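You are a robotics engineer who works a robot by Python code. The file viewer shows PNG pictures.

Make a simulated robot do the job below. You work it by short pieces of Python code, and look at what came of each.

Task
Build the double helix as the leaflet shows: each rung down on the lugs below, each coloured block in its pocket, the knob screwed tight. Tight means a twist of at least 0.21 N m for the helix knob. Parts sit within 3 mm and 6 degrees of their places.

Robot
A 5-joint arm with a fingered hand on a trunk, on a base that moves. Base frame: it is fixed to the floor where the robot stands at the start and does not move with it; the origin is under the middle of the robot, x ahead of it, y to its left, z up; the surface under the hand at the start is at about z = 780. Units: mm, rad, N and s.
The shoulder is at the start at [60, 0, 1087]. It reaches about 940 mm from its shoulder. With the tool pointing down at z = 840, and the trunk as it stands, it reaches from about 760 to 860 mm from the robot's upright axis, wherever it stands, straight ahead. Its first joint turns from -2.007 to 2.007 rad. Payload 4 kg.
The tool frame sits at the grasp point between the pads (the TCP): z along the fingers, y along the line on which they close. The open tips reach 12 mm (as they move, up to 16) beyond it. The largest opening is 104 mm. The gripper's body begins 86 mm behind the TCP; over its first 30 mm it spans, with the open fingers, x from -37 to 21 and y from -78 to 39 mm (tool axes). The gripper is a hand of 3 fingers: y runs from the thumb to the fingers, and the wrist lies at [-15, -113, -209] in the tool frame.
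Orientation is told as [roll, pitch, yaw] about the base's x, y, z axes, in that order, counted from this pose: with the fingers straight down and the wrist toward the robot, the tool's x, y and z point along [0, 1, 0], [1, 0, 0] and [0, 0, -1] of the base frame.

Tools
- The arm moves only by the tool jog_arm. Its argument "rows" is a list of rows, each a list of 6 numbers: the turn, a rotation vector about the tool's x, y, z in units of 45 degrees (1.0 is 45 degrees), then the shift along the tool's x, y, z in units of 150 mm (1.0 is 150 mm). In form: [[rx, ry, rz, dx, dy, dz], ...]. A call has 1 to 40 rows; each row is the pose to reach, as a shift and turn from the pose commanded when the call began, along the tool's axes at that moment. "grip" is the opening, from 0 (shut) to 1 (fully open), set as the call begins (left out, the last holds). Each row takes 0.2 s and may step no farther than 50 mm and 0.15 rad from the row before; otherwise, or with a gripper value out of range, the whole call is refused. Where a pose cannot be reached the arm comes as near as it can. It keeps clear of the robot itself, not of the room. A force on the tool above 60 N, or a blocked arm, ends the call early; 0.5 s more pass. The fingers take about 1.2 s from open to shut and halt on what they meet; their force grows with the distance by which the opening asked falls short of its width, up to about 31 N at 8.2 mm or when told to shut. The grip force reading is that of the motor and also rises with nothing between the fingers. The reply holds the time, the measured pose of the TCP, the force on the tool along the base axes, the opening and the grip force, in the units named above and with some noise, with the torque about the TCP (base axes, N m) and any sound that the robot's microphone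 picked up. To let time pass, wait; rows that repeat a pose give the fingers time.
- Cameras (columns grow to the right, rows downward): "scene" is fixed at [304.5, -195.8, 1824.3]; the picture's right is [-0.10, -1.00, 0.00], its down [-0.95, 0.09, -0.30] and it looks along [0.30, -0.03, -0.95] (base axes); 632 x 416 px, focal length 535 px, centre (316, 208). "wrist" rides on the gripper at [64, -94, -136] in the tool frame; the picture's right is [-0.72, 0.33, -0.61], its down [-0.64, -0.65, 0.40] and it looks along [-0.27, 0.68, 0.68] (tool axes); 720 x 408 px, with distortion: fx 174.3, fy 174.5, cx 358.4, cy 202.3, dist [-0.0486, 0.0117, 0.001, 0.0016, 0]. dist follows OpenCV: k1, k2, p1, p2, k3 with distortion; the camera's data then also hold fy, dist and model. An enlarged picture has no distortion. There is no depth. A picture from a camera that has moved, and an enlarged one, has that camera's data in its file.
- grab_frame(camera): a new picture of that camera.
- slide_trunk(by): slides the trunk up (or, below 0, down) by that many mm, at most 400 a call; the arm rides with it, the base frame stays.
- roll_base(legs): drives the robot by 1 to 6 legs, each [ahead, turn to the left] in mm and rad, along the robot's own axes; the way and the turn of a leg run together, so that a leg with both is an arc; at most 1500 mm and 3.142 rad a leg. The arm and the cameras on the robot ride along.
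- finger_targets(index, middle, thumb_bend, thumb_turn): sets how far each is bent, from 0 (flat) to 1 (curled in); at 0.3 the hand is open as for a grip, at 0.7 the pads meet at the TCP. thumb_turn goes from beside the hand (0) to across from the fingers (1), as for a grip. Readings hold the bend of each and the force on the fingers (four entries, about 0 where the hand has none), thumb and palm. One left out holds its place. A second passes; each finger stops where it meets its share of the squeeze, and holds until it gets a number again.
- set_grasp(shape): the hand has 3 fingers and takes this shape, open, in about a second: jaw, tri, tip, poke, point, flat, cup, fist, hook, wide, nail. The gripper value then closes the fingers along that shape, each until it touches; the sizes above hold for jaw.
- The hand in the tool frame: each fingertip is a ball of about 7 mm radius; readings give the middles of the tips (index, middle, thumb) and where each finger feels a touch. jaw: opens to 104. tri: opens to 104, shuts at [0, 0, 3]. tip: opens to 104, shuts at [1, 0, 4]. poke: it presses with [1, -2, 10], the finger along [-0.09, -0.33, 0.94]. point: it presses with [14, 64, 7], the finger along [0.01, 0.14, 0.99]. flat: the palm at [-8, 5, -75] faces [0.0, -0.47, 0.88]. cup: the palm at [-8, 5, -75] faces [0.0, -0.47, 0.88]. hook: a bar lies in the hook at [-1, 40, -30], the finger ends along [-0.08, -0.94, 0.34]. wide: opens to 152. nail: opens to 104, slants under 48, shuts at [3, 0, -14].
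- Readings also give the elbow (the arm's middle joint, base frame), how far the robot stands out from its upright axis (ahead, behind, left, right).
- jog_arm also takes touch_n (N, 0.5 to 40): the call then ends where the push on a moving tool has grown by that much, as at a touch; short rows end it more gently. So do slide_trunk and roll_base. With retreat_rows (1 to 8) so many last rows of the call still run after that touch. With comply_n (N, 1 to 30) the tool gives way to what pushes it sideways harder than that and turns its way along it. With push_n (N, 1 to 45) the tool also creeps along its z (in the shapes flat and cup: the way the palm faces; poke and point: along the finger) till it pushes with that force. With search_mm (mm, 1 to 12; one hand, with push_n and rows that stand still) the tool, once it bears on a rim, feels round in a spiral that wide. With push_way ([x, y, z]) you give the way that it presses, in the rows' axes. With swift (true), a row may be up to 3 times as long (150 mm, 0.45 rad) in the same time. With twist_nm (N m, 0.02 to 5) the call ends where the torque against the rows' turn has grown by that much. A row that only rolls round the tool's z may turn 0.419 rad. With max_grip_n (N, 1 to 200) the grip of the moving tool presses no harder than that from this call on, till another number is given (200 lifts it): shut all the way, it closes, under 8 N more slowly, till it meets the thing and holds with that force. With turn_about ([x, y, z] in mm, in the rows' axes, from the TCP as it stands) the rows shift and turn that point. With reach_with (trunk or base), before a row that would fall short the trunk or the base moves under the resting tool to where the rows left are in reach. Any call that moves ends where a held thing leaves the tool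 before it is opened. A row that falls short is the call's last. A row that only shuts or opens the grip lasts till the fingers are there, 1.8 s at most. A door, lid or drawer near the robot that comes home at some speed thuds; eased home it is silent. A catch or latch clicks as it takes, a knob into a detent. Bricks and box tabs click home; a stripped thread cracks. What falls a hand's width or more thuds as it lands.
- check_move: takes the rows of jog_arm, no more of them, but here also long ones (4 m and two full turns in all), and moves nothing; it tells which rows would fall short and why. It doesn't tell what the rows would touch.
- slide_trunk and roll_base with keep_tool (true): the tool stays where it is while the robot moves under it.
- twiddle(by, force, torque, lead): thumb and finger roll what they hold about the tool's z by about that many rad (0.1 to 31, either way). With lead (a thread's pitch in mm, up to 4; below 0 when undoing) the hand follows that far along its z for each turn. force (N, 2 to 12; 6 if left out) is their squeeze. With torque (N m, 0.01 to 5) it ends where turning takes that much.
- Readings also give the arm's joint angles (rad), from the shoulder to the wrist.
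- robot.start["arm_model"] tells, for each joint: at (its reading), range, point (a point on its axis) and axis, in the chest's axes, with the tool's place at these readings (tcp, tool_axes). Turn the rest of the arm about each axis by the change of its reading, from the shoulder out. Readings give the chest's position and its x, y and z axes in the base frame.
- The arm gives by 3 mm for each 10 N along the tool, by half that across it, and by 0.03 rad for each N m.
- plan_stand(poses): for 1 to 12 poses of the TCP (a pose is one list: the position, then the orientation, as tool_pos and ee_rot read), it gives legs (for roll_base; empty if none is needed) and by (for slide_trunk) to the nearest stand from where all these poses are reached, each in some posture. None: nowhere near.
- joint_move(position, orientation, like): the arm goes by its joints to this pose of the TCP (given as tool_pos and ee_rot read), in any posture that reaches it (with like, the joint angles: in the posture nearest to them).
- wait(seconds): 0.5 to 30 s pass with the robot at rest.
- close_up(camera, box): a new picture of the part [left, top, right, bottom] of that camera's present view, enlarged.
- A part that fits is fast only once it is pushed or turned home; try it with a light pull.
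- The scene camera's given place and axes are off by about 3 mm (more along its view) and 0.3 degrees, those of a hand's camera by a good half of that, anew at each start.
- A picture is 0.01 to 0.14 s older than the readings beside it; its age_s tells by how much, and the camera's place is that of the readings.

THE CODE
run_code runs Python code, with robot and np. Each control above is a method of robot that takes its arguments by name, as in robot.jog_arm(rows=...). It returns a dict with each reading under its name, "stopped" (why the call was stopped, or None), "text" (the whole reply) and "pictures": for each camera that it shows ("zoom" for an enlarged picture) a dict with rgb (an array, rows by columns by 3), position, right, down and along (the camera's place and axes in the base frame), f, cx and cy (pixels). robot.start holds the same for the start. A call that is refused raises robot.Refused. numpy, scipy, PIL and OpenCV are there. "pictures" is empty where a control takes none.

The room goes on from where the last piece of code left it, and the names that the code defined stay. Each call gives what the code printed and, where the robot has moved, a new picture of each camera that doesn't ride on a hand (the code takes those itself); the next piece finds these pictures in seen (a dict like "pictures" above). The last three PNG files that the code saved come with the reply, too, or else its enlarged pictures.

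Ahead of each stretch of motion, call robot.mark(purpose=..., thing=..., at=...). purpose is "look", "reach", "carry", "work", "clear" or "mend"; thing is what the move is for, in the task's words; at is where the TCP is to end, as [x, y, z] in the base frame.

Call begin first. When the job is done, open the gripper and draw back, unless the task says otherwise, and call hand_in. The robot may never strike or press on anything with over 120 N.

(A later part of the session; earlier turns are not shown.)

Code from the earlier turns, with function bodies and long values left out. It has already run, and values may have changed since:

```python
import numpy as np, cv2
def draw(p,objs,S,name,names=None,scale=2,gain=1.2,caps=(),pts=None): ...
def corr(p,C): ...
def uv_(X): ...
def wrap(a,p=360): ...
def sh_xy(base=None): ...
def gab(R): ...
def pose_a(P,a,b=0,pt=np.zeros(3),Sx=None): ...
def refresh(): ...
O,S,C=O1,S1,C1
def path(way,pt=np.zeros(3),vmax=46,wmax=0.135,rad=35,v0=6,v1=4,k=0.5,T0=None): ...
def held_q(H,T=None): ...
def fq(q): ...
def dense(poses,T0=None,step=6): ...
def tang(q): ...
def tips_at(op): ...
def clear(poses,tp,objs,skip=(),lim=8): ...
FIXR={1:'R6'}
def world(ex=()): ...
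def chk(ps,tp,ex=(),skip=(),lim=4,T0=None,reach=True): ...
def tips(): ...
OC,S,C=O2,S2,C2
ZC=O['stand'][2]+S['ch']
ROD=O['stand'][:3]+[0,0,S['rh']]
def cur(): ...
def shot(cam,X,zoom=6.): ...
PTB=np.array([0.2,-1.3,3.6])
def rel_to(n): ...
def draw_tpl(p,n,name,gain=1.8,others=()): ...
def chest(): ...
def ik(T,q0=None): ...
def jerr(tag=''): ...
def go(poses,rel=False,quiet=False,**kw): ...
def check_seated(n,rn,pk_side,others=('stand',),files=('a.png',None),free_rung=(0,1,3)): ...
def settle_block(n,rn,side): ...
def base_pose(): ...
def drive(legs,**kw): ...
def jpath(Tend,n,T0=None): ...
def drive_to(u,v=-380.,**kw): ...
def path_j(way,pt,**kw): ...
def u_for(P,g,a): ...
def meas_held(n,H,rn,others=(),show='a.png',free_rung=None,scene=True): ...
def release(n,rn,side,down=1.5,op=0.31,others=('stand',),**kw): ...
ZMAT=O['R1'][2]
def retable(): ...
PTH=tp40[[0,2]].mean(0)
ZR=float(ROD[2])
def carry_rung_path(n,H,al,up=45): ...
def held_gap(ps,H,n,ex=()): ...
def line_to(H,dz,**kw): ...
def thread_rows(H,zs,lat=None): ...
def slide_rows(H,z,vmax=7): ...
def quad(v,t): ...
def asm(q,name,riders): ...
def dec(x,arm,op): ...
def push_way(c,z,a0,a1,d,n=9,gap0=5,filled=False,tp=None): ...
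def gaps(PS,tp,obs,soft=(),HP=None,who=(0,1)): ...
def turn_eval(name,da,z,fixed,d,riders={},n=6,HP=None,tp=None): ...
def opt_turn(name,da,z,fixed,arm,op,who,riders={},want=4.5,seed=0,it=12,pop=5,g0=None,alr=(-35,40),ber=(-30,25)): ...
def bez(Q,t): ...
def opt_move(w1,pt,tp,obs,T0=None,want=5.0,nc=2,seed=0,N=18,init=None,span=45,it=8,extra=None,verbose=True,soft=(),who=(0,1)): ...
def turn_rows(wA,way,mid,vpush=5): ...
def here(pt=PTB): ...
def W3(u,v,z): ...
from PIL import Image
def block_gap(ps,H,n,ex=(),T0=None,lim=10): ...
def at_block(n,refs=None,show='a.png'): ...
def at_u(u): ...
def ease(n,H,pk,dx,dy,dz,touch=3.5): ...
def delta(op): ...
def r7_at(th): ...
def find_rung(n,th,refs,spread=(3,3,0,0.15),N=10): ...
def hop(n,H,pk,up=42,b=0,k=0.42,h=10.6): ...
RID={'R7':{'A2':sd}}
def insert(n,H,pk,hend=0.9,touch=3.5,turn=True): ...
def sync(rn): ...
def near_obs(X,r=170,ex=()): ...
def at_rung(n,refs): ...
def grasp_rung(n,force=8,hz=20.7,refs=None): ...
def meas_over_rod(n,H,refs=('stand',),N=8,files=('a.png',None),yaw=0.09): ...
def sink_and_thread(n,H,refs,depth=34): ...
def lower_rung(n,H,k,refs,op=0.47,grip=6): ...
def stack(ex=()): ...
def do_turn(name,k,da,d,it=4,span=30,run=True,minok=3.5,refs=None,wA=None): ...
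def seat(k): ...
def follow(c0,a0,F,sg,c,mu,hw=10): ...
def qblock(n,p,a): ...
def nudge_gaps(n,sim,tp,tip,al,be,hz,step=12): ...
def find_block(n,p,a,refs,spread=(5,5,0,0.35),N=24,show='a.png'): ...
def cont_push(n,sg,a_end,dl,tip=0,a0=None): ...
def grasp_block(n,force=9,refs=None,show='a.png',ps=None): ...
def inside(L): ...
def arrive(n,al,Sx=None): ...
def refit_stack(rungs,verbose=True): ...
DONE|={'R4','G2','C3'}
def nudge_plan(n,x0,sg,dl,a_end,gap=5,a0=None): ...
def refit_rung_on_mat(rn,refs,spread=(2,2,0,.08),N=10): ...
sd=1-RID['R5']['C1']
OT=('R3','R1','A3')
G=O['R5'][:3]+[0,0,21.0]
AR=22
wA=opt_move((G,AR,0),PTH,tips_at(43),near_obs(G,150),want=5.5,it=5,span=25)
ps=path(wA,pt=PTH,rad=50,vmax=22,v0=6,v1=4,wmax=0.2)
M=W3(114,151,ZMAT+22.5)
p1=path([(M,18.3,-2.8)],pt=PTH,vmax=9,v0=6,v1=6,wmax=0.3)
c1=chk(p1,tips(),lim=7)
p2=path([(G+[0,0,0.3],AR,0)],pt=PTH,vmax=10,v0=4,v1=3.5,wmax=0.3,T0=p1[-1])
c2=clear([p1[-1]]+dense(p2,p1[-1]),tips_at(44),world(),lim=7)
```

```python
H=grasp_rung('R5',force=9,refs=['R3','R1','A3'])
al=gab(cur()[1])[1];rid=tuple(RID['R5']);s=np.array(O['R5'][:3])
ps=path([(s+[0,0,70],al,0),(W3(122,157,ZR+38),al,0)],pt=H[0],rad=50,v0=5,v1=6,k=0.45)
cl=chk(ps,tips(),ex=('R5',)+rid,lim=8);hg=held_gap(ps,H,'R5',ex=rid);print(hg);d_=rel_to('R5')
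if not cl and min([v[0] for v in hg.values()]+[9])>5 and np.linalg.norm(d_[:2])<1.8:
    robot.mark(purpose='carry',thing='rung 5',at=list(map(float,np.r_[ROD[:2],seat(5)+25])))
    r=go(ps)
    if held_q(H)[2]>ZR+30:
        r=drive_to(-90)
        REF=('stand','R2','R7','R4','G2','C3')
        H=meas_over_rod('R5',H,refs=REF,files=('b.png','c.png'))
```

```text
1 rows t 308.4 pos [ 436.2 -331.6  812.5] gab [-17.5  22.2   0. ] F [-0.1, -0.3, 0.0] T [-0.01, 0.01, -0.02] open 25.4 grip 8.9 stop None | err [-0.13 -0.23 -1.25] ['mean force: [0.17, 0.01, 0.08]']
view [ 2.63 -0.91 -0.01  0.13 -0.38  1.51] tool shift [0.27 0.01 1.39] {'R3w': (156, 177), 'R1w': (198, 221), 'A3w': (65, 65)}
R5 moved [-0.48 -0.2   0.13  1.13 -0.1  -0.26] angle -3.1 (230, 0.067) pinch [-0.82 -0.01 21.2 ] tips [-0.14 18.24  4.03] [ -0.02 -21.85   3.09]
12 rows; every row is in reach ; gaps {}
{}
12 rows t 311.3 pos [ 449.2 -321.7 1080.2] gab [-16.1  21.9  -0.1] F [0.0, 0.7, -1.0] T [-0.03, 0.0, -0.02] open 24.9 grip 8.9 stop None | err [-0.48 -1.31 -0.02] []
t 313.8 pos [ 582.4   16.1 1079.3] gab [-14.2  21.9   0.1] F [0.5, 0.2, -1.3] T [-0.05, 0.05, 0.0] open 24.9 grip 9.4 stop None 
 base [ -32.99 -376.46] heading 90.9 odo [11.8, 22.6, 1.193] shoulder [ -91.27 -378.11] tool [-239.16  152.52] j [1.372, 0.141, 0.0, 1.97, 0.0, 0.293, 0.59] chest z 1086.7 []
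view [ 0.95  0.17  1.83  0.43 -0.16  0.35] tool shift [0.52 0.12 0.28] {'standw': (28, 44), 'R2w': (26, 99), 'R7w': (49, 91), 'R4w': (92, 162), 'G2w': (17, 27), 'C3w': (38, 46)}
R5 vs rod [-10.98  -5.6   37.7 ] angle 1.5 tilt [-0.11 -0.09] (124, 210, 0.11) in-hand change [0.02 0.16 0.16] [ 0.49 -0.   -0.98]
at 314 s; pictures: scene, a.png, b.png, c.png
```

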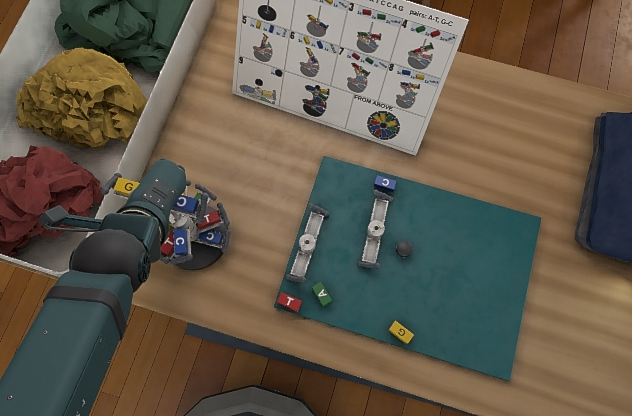

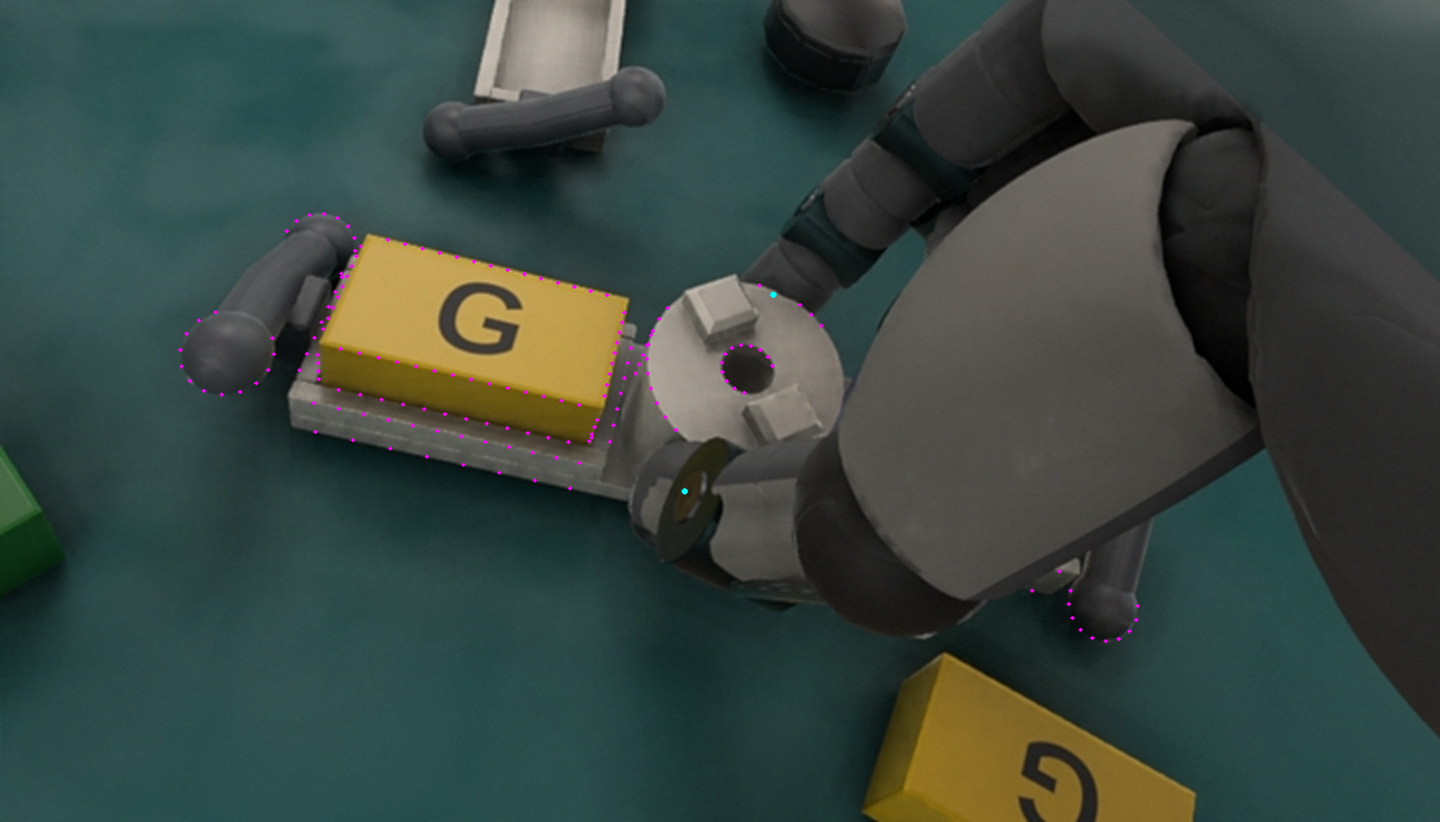

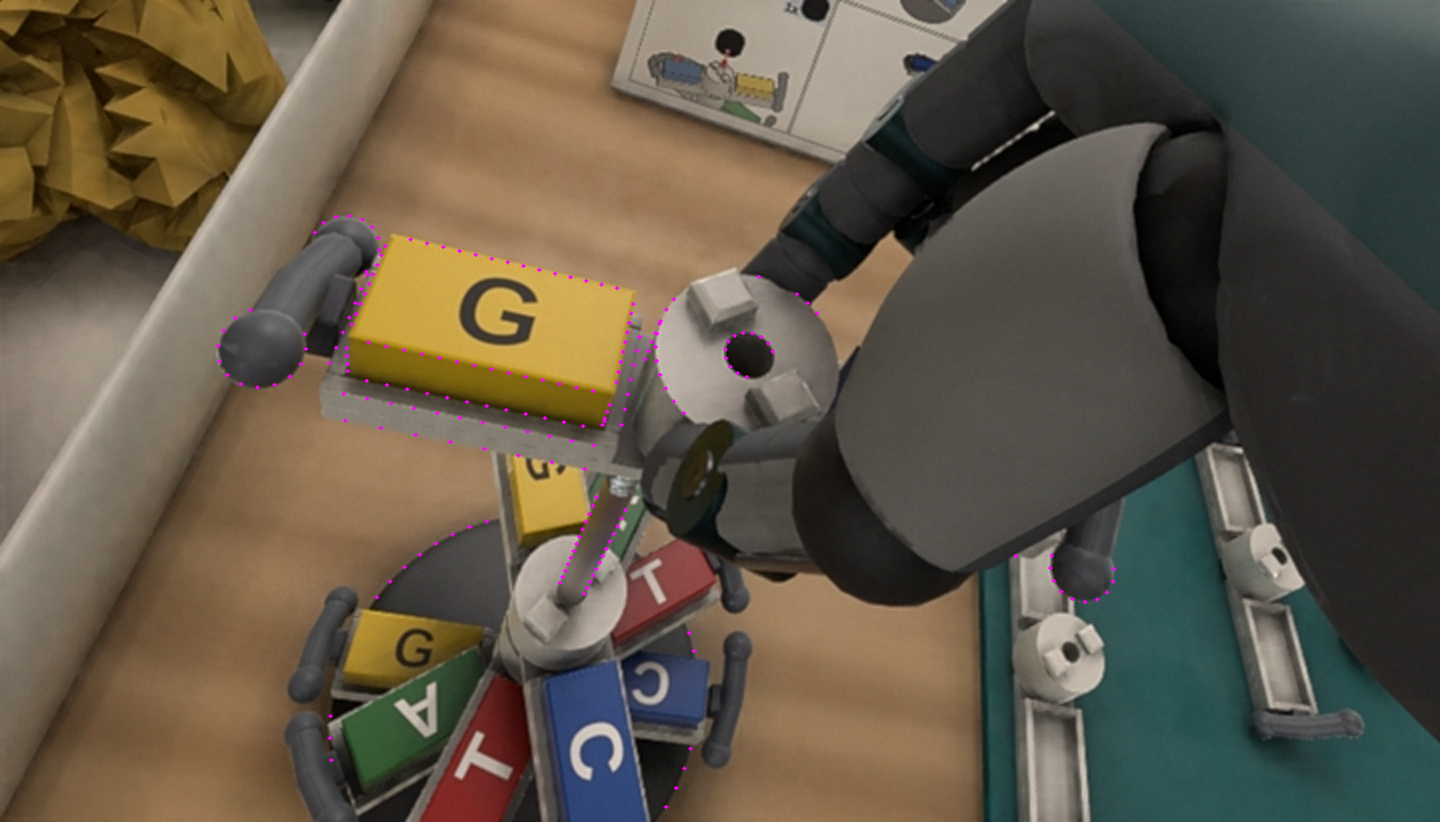

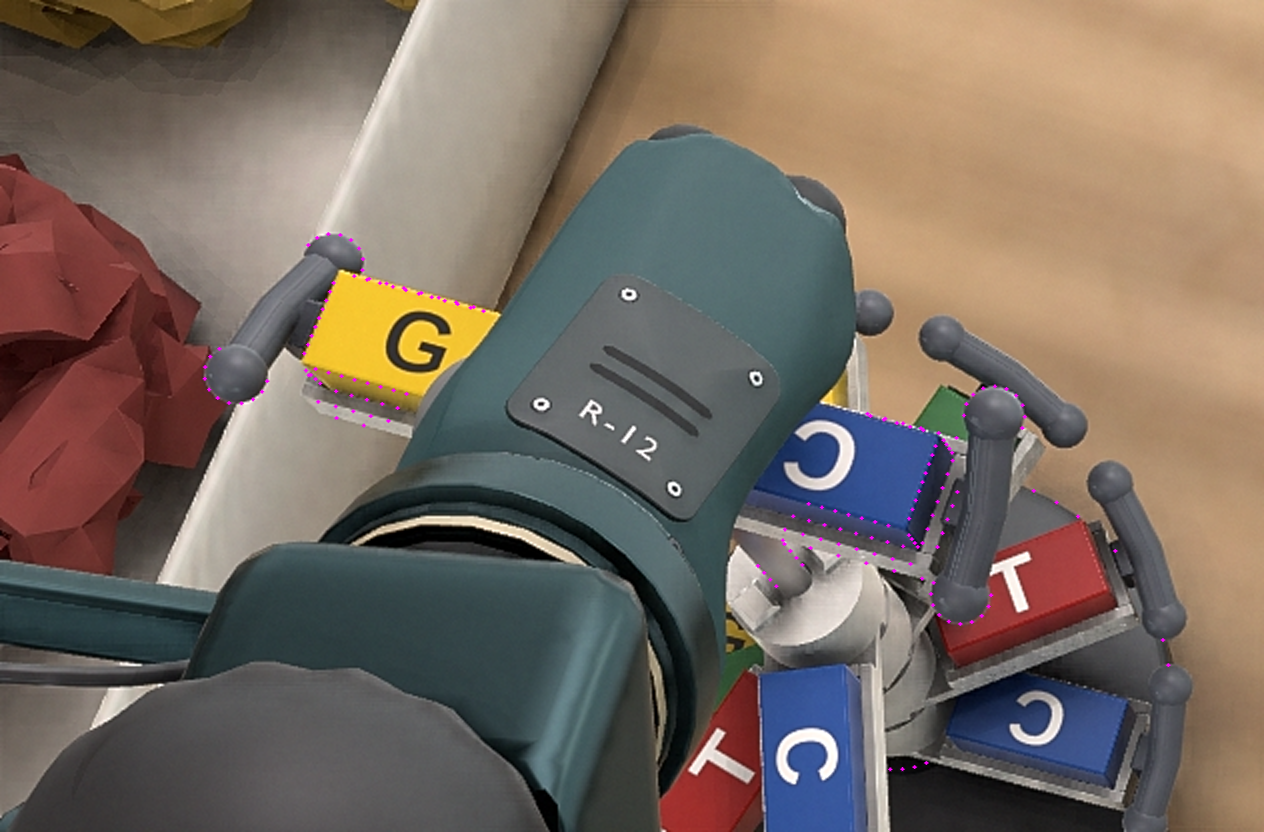

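```python
def over_and_thread(n,H,refs,ps=None,depth=34,rel=0.5):
    g=gab(cur()[1])
    ps=ps or path([(ROD+[0,0,17],g[1],g[2]),(ROD+[0,0,4.0],g[1],g[2])],pt=H[0],rad=9,vmax=12,v0=5,v1=2,k=0.35)
    r=go(ps,rel=rel)
    H=meas_over_rod(n,H,refs=refs,yaw=0.06,N=6,files=('b.png',None));d=O[n][:3]-ROD
    if np.linalg.norm(d[:2])>3 or abs(fq(O[n])[4:]).max()>3.5 or d[2]<0.5: print('not threading yet');return H,False
    zs=[d[2]-0.3,min(d[2]-0.6,1.6)]+[0.3,-1.1,-2.9,-5,-7.5,-10.5,-14,-18,-22.5,-27,-31,-34]
    r=go(thread_rows(H,[z for z in zs if z>=-depth]),rel=0.7,touch_n=7)
    H=meas_over_rod(n,H,refs=refs,yaw=0.05,N=5);return H,not r['stopped']
H,ok=over_and_thread('R5',H,REF)
```

```text
7 rows t 316.1 pos [ 594.9   21.6 1044.1] gab [-13.5  22.1   0.2] F [-0.6, 0.8, -1.1] T [0.02, 0.0, 0.03] open 24.9 grip 8.0 stop None | err [ 0.17 -1.31  0.08] []
view [ 1.48  1.54  1.13 -0.13  1.18 -0.09] tool shift [-0.29  1.48 -0.3 ] {'standw': (20, 37), 'R2w': (36, 103), 'R7w': (49, 73), 'R4w': (77, 153), 'G2w': (18, 25), 'C3w': (23, 46)}
R5 vs rod [-0.16  0.23  3.89] angle 2.0 tilt [ 0.01 -0.01] (126, 212, 0.119) in-hand change [-0.   -0.01 -0.11] [-0.   -0.12 -0.01]
14 rows t 319.3 pos [ 594.9   19.5 1007.7] gab [-13.5  22.1   0.2] F [-0.7, 0.0, -0.8] T [-0.01, 0.0, 0.01] open 24.5 grip 9.1 stop None | err [-0.4   0.51  1.01] []
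view [-1.12 -1.31  0.68  0.18 -1.01  0.44] tool shift [ 0.41 -1.13  0.6 ] {'standw': (27, 40), 'R2w': (22, 75), 'R7w': (44, 71), 'R4w': (48, 112), 'G2w': (0, 4), 'C3w': (49, 49)}
R5 vs rod [ -0.03  -0.42 -32.71] angle 2.1 tilt [0.35 0.2 ] (122, 205, 0.104) in-hand change [ 0.04 -0.17  0.36] [0.44 0.23 0.03]
at 319 s; pictures: scene, b.png, a.png
```

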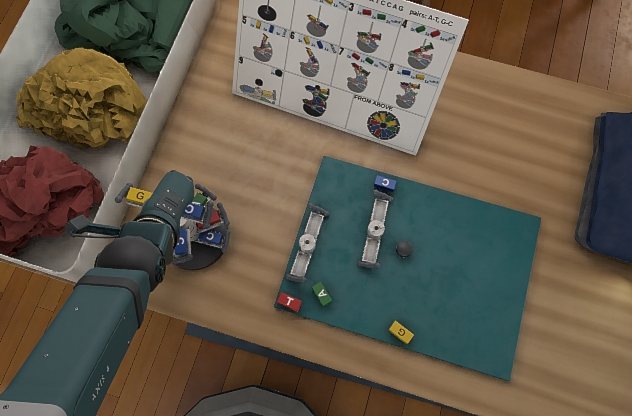

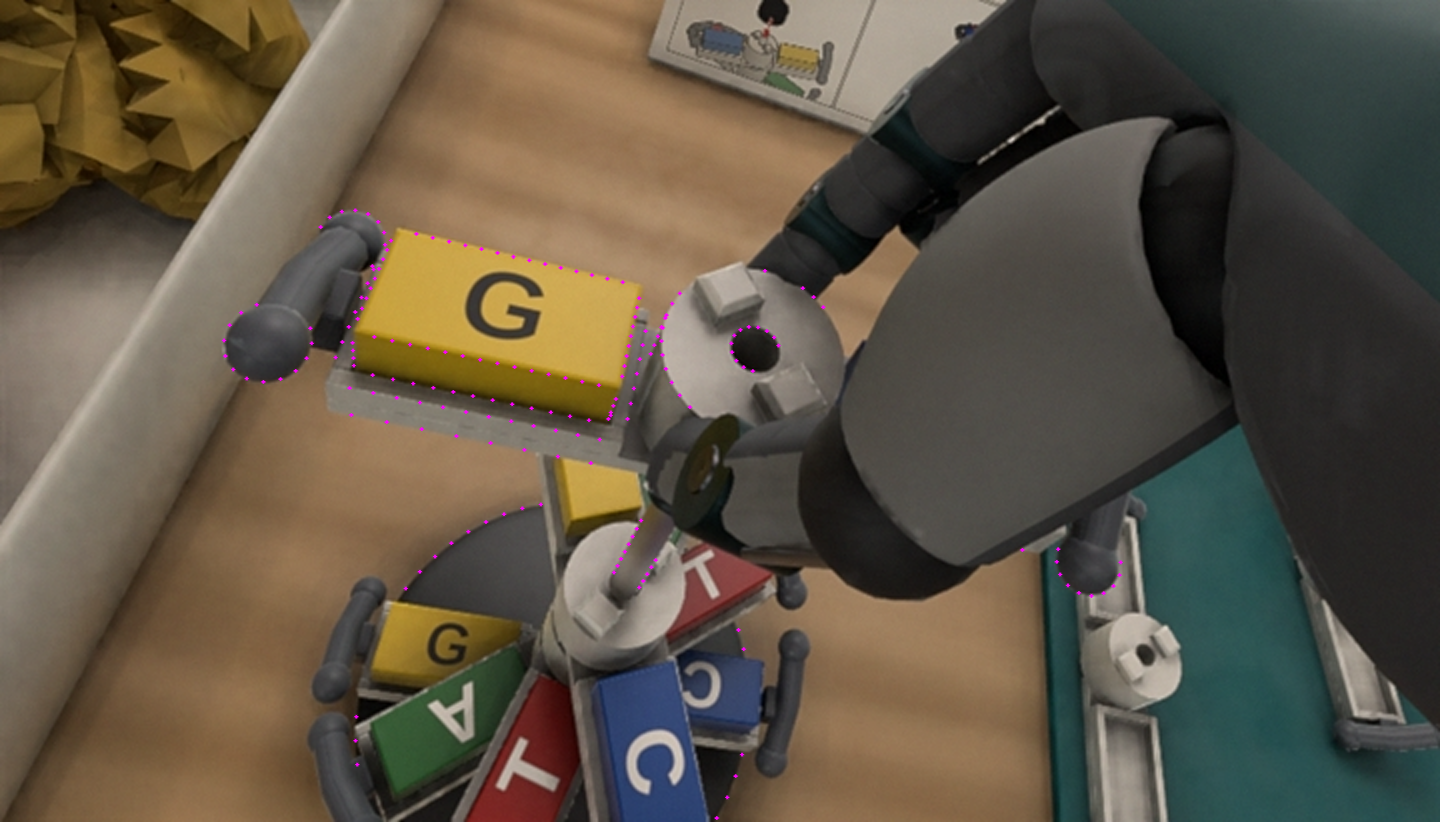

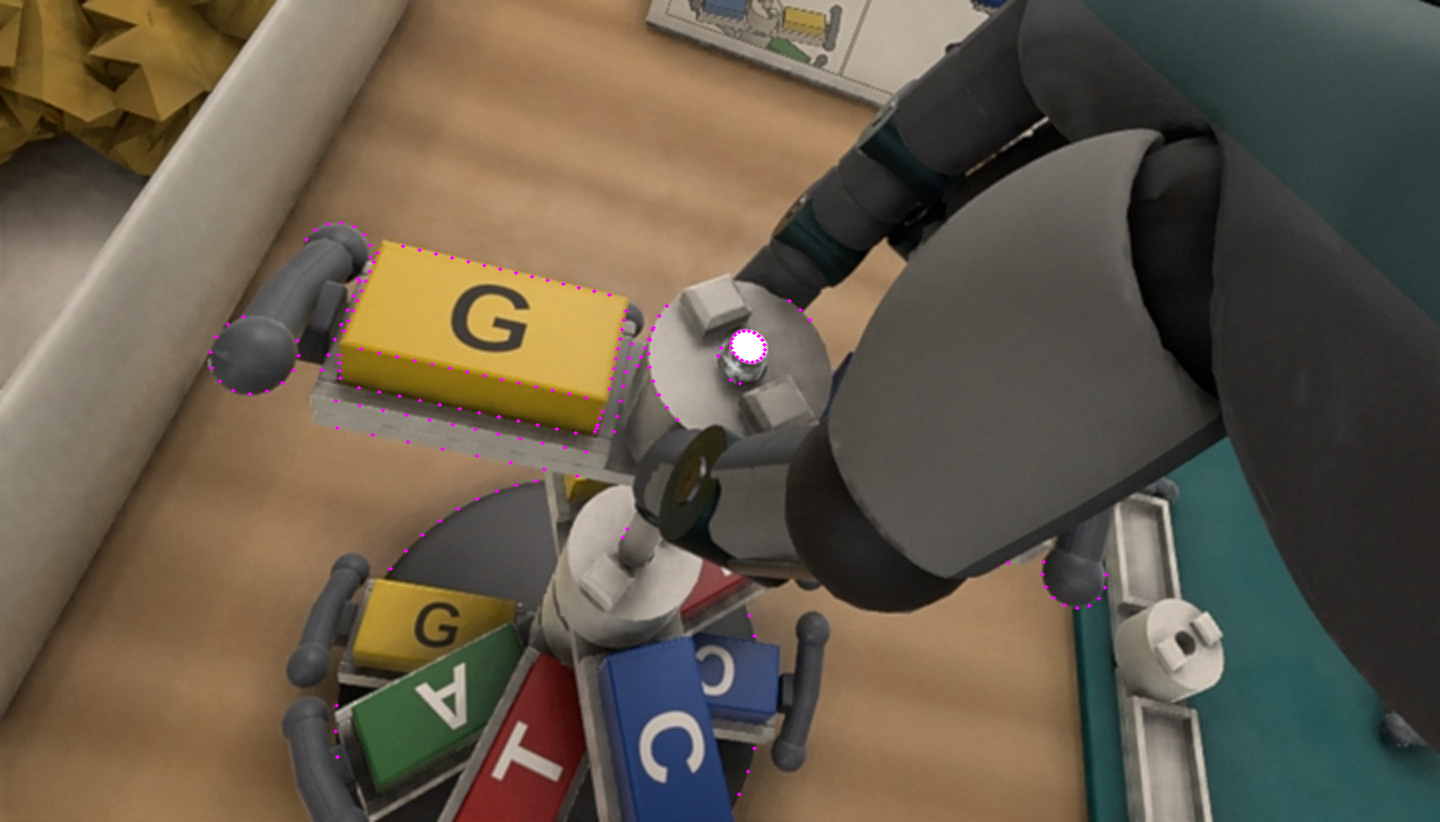

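```python
def seat(k): return ZC+28.05*(k-1)+(0.3 if k>3 else 0)
ok=lower_rung('R5',H,5,('stand','R2','R7','R4','C3'))
if ok:
    da=-32.3-wrap(tang(O['R5']),180);print(da);arm=0 if abs(wrap(tang(O['R5'])))<90 else 1
    RES=[opt_turn('R5',da,O['R5'][2],stack(),arm,48,(0,),riders=RID['R5'],it=6)]
```

```text
12 rows; every row is in reach ; gaps {}
12 rows t 322.5 pos [595.6  21.8 946.9] gab [-13.5  22.1   0.2] F [-0.5, 0.5, -2.1] T [-0.01, 0.02, -0.02] open 24.5 grip 5.9 stop None | err [ 0.82 -0.34 -0.22] []
rung bottom above its seat 4.4
2 rows t 323.9 pos [595.7  21.7 947.1] gab [-13.5  22.1   0.2] F [0.6, -1.1, 0.3] T [0.01, 0.0, -0.01] open 48.5 grip 0.2 stop None | err [0.13 0.   0.21] ['mean force: [0.03, -0.32, -0.16]']
view [ 0.12  1.1   1.   -0.25  0.18  0.81] tool shift [-0.36  0.27  0.72] {'standw': (13, 25), 'R2w': (31, 66), 'R7w': (30, 83), 'R4w': (44, 89), 'C3w': (28, 30)}
R5 off rod [ 0.33 -0.04] above collar 116.87 angle 2.7 (122, 200, 0.117)
above its seat 4.37
-34.95389499027367
(3) cost 0.40 {'op': 48, 'arm': 0, 'who': [0], 'r': [45.9, 45.9, 45.9], 'al': [1.6, 1.6, 1.6], 'be': [13.2, 13.2, 13.2], 'hz': 7.0} min (4.54, 'md1/R5') pusher i46 i46 i46 i46 i46 i46 i46
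at 324 s; pictures: scene, a.png, b.png
```

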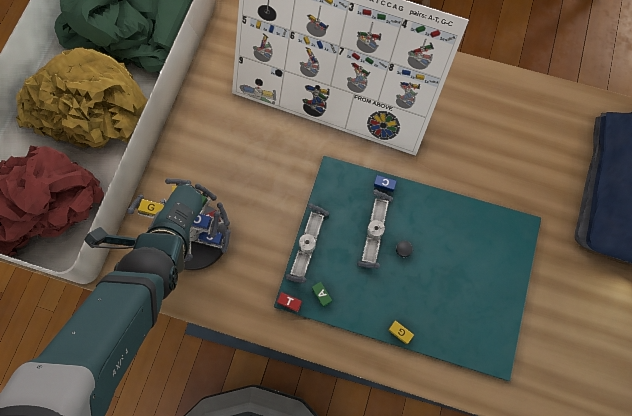

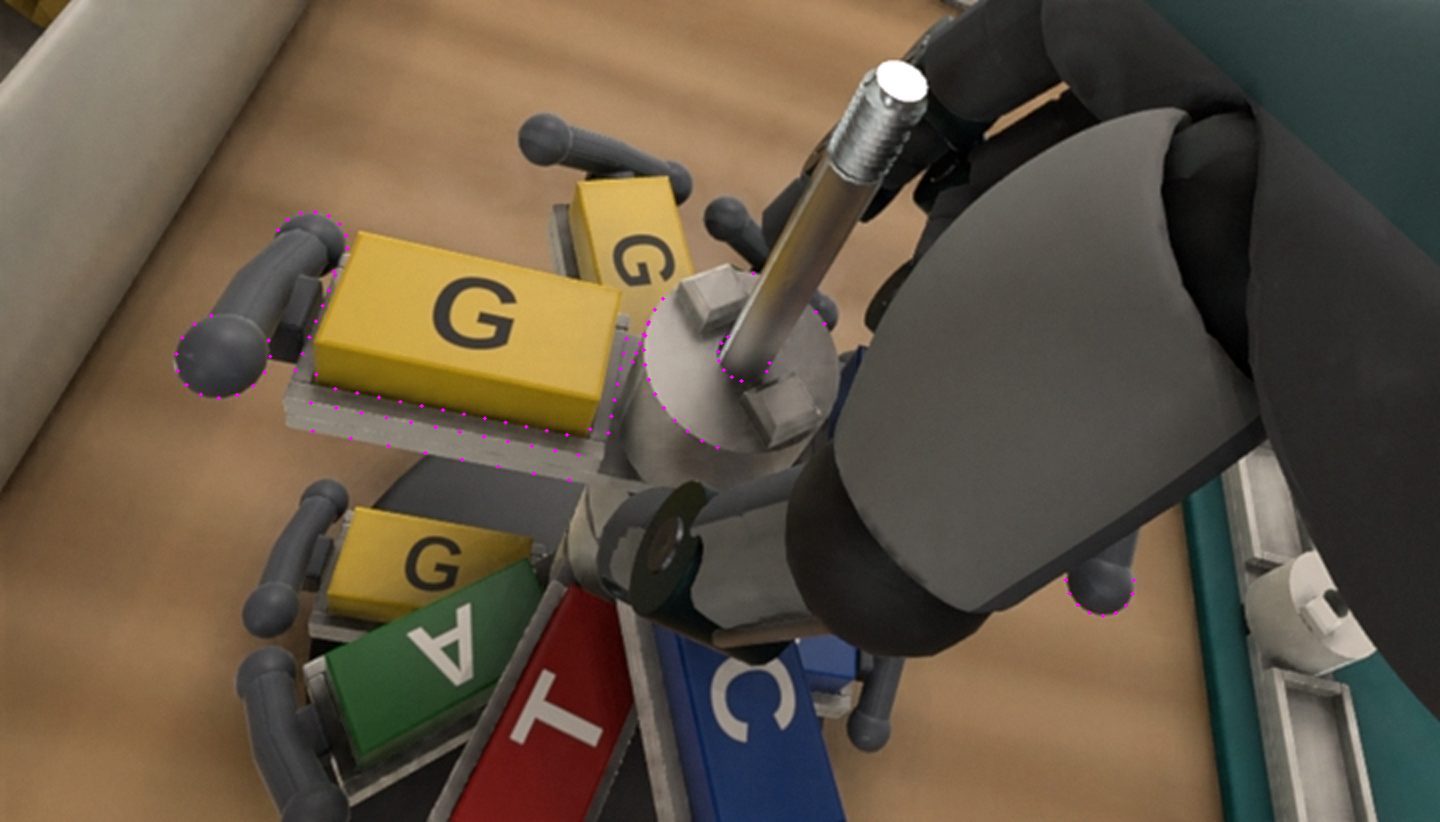

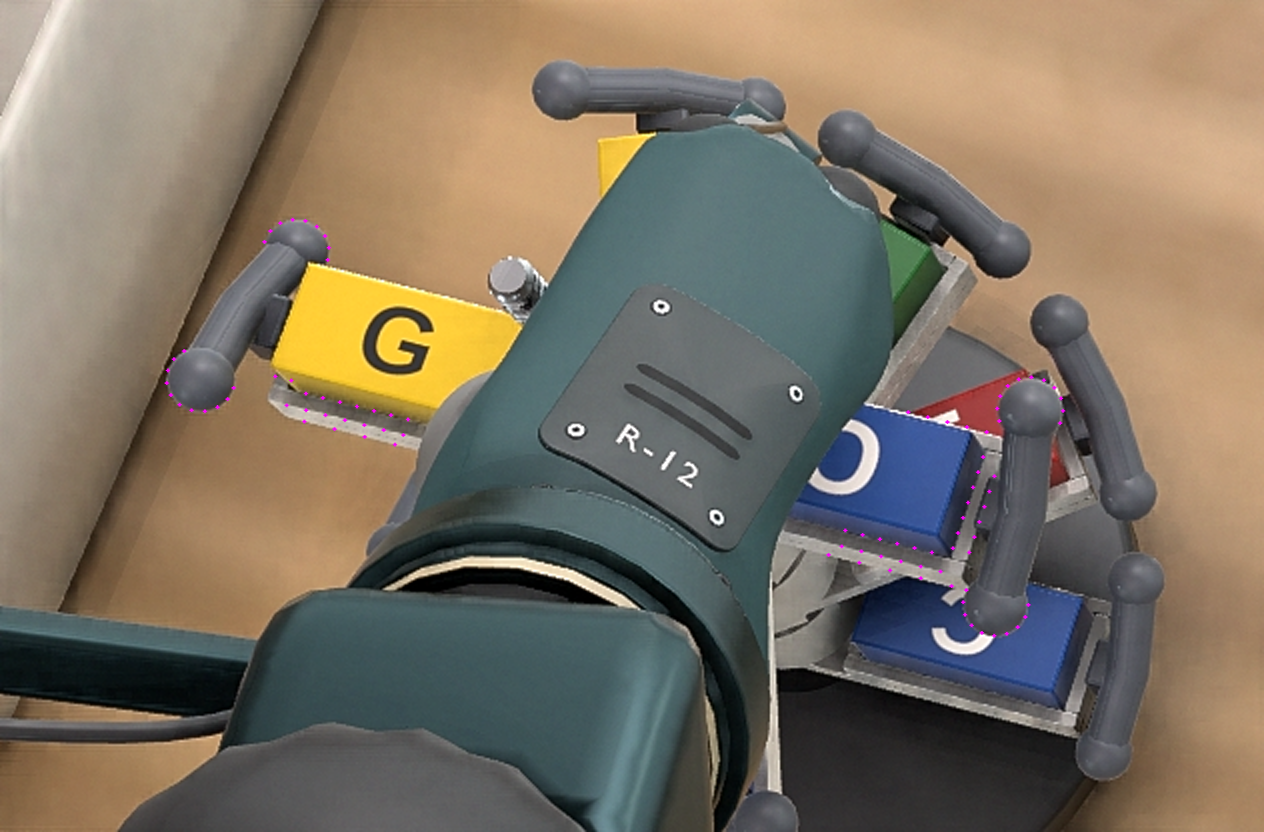

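```python
fx=stack();out=[]
for al in(6,12,17,22):
  for be in(0,5,10):
    for r_ in(34,39,44):
        d=dict(op=48,arm=arm,who=[0],r=(r_,r_+2,r_+4),al=(al,)*3,be=(be,)*3,hz=7);PS,gp,way,cr=turn_eval('R5',da,O['R5'][2],fx,d,RID['R5'],n=5,tp=tips())
        out.append((min(gp),al,be,r_))
for o in sorted(out,reverse=True)[:12]: print(o)
```

```text
((7.74, 'md2/C1'), 6, 10, 34)
((6.48, 'md2/C1'), 6, 5, 34)
((6.27, 'md1/R5'), 6, 10, 39)
((4.64, 'md2/R5'), 6, 5, 39)
((4.13, 'md1/C1'), 12, 10, 34)
((3.37, 'md1/C1'), 12, 5, 34)
((2.65, 'md2/R5'), 6, 0, 39)
((2.37, 'md1/C1'), 12, 0, 34)
((2.08, 'md1/R5'), 12, 10, 39)
((2.03, 'md1/R5'), 6, 10, 44)
((1.95, 'th3/R4'), 6, 0, 34)
((1.78, 'md2/R5'), 12, 5, 39)
at 324 s; pictures: none, as the robot has not moved
```

```python
d=dict(op=48,arm=arm,who=[0],r=(39,41,44),al=(5,4,3),be=(9,10,10),hz=7)
wA=do_turn('R5',5,da,d,refs=['stand','R2','R7','R4','C3','G2'],minok=4)
```

```text
push: least gap (6.93, 'md1/R5')
length 41 (straight 41) cost 52 ends 7.59 5.77 min inside (6.29, 'ix3/R5')  ctl [0.0, 0.0, 0.0, 0.0, 0.0, 0.0, 0.0, 0.0, 0.0, 0.0]
approach 13 (5.77, 'ix3/R5') push 10
[1. 1.] 22 21 1 | [7. 0.] 21 19 2 | [13. -0.] 19 16 3 | [19. -1.] 18 14 5 | [25. -2.] 16 11 6 | [31. -2.] 15 8 7 | [37. -3.] 13 6 9 | [39. -3.] 12 5 9 | [ 45. -19.] 13 4 10 | [ 51. -37.] 13 3 10 | 
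 ['every row is in reach', 'every row is in reach']
23 rows t 328.9 pos [540.3 -10.7 940.1] gab [4.5 3.3 9.9] F [0.9, 0.5, 0.4] T [-0.02, 0.02, -0.04] open 48.2 grip 0.2 stop None | err [-0.36  0.97 -0.41] []
view [-0.85 -0.5  -0.89  0.36 -0.2   0.48] tool shift [ 0.37 -0.38  0.57] {'standw': (21, 38), 'R2w': (18, 32), 'R7w': (15, 50), 'R4w': (17, 69), 'C3w': (10, 18), 'G2w': (5, 6)}
R5 off rod [ 0.16 -0.35] above collar 112.02 angle -34.7 (126, 203, 0.092)
above its seat -0.48
at 329 s; pictures: scene, a.png, b.png
```

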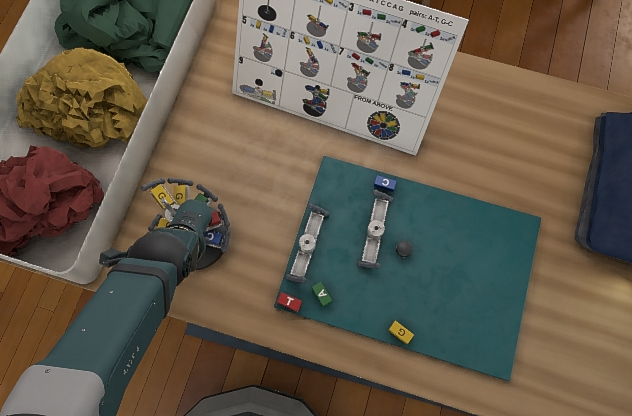

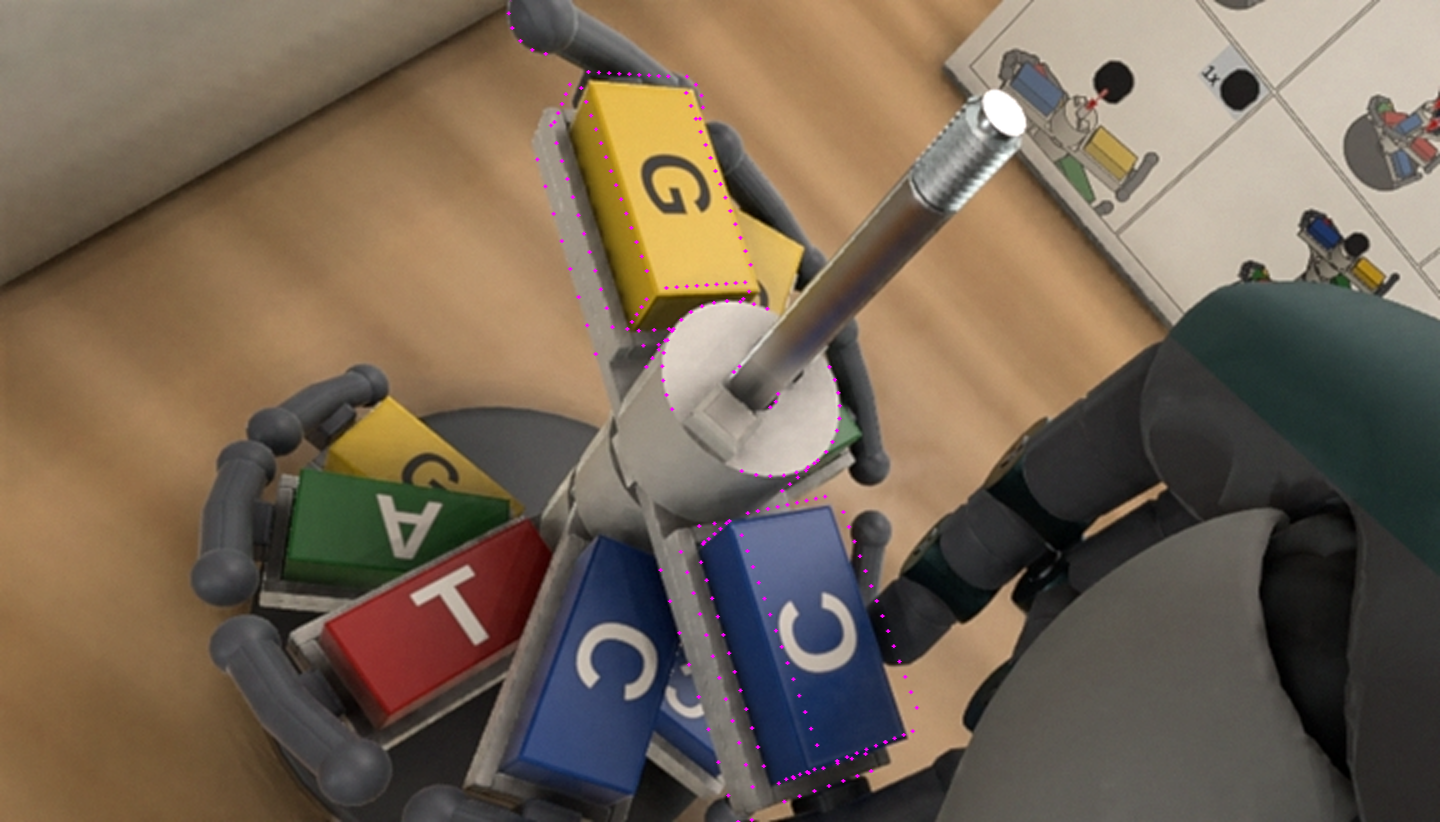

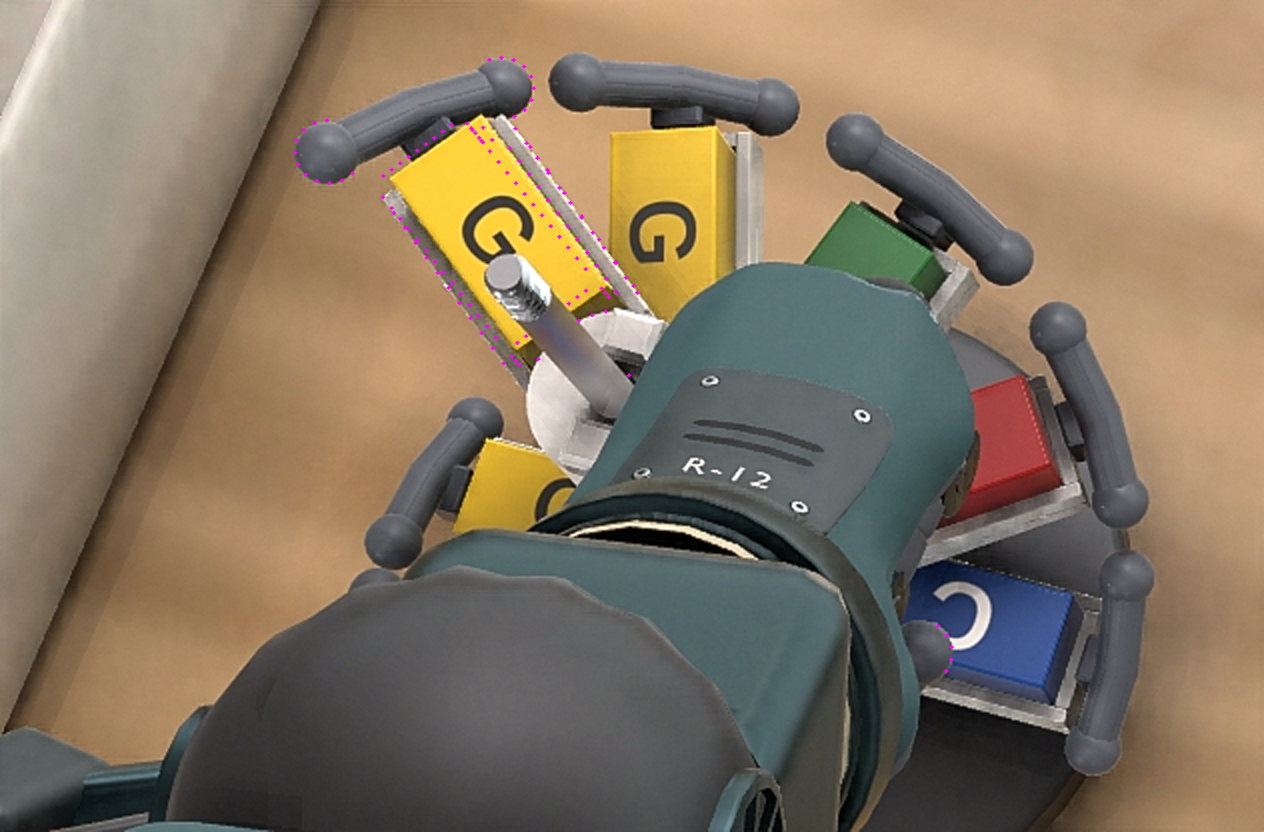

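```python
import inspect
print(DONE,RID,FIXR)
for n in O: print(n,uv_(O[n][:2]).round(1),round(O[n][2],1),'%.1f'%tang(O[n]))
print(ROD,ZR,ZC,ZMAT,PTB,PTH)
```

```text
{'A1', 'A2', 'C4', 'C3', 'G2', 'T1', 'G1', 'R6', 'T3', 'R2', 'R7', 'R4'} {'R7': {'A2': 0, 'T3': 1}, 'R4': {'G2': 0, 'C3': 1}, 'R6': {'C4': 1, 'G1': 0}, 'R2': {'T1': 0, 'A1': 1}, 'R5': {'C1': 0, 'G4': 1}} {1: 'R6', 2: 'R2', 3: 'R7', 4: 'R4'}
R1 [-28.  208.3] 789.1 89.4
R2 [-249.8  159.8] 834.1 39.5
R3 [ 92.5 275. ] 789.1 93.8
R4 [-249.4  159.8] 891.0 113.8
R5 [-249.4  159.9] 918.4 -34.7
R6 [-249.7  160. ] 806.4 -177.6
R7 [-249.4  160. ] 862.5 76.6
C1 [-215.4  136.3] 923.6 -34.7
A1 [-281.9  133.4] 839.3 39.5
C2 [ 85.1 376.2] 789.1 -1.0
G1 [-291.2  158.3] 811.6 -177.6
A2 [-239.7  200.3] 867.7 76.6
C3 [-232.6  121.8] 896.2 113.8
G2 [-266.1  197.7] 896.2 113.8
T1 [-217.8  186.1] 839.3 39.5
A3 [ 27.8 122.9] 789.1 -41.7
T2 [-26.5  90.6] 789.1 -5.8
T3 [-259.   119.6] 867.7 76.6
G3 [190.   98.5] 789.1 -20.6
C4 [-208.3  161.8] 811.6 -177.6
G4 [-283.5  183.6] 923.6 -34.7
knob [156.1 254.6] 789.1 17.1
stand [-249.7  159.7] 786.0 112.7
[ 593.74   22.53 1016.68] 1016.6832772307264 806.3330680581242 789.0758841204982 [ 0.2 -1.3  3.6] [ 0.2  -0.8   3.69]
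at 329 s; pictures: none, as the robot has not moved
```

```python
DONE|={'R5','C1','G4'};FIXR[5]='R5';sync('R5')
refresh()
ps_=robot.grab_frame(camera='scene')['pictures']['scene'];Image.fromarray(ps_['rgb']).resize((1264,832),Image.LANCZOS).save('a.png')
pw=shot('wrist',O['R5'][:3]+[0,0,5],2.6);qs=shot('scene',O['R5'][:3],4.8)
draw(corr(pw,C),O,S,'b.png',names=['R5','C1','G4'],caps=pw['caps'],gain=1.4)
draw(corr(qs,C),O,S,'c.png',names=['R5','C1','G4'],caps=qs['caps'],gain=1.4)
print(here(PTB),gab(cur()[1]),tips(),uv_(sh_xy()))
```

```text
[-199.52  121.74  936.43] [4.48 3.2  9.76] [[ -0.23  30.95   3.91]
 [ -8.03  -4.04 -47.93]
 [  0.   -33.11   2.8 ]] [ -90.66 -378.24]
at 329 s; pictures: a.png, b.png, c.png
```

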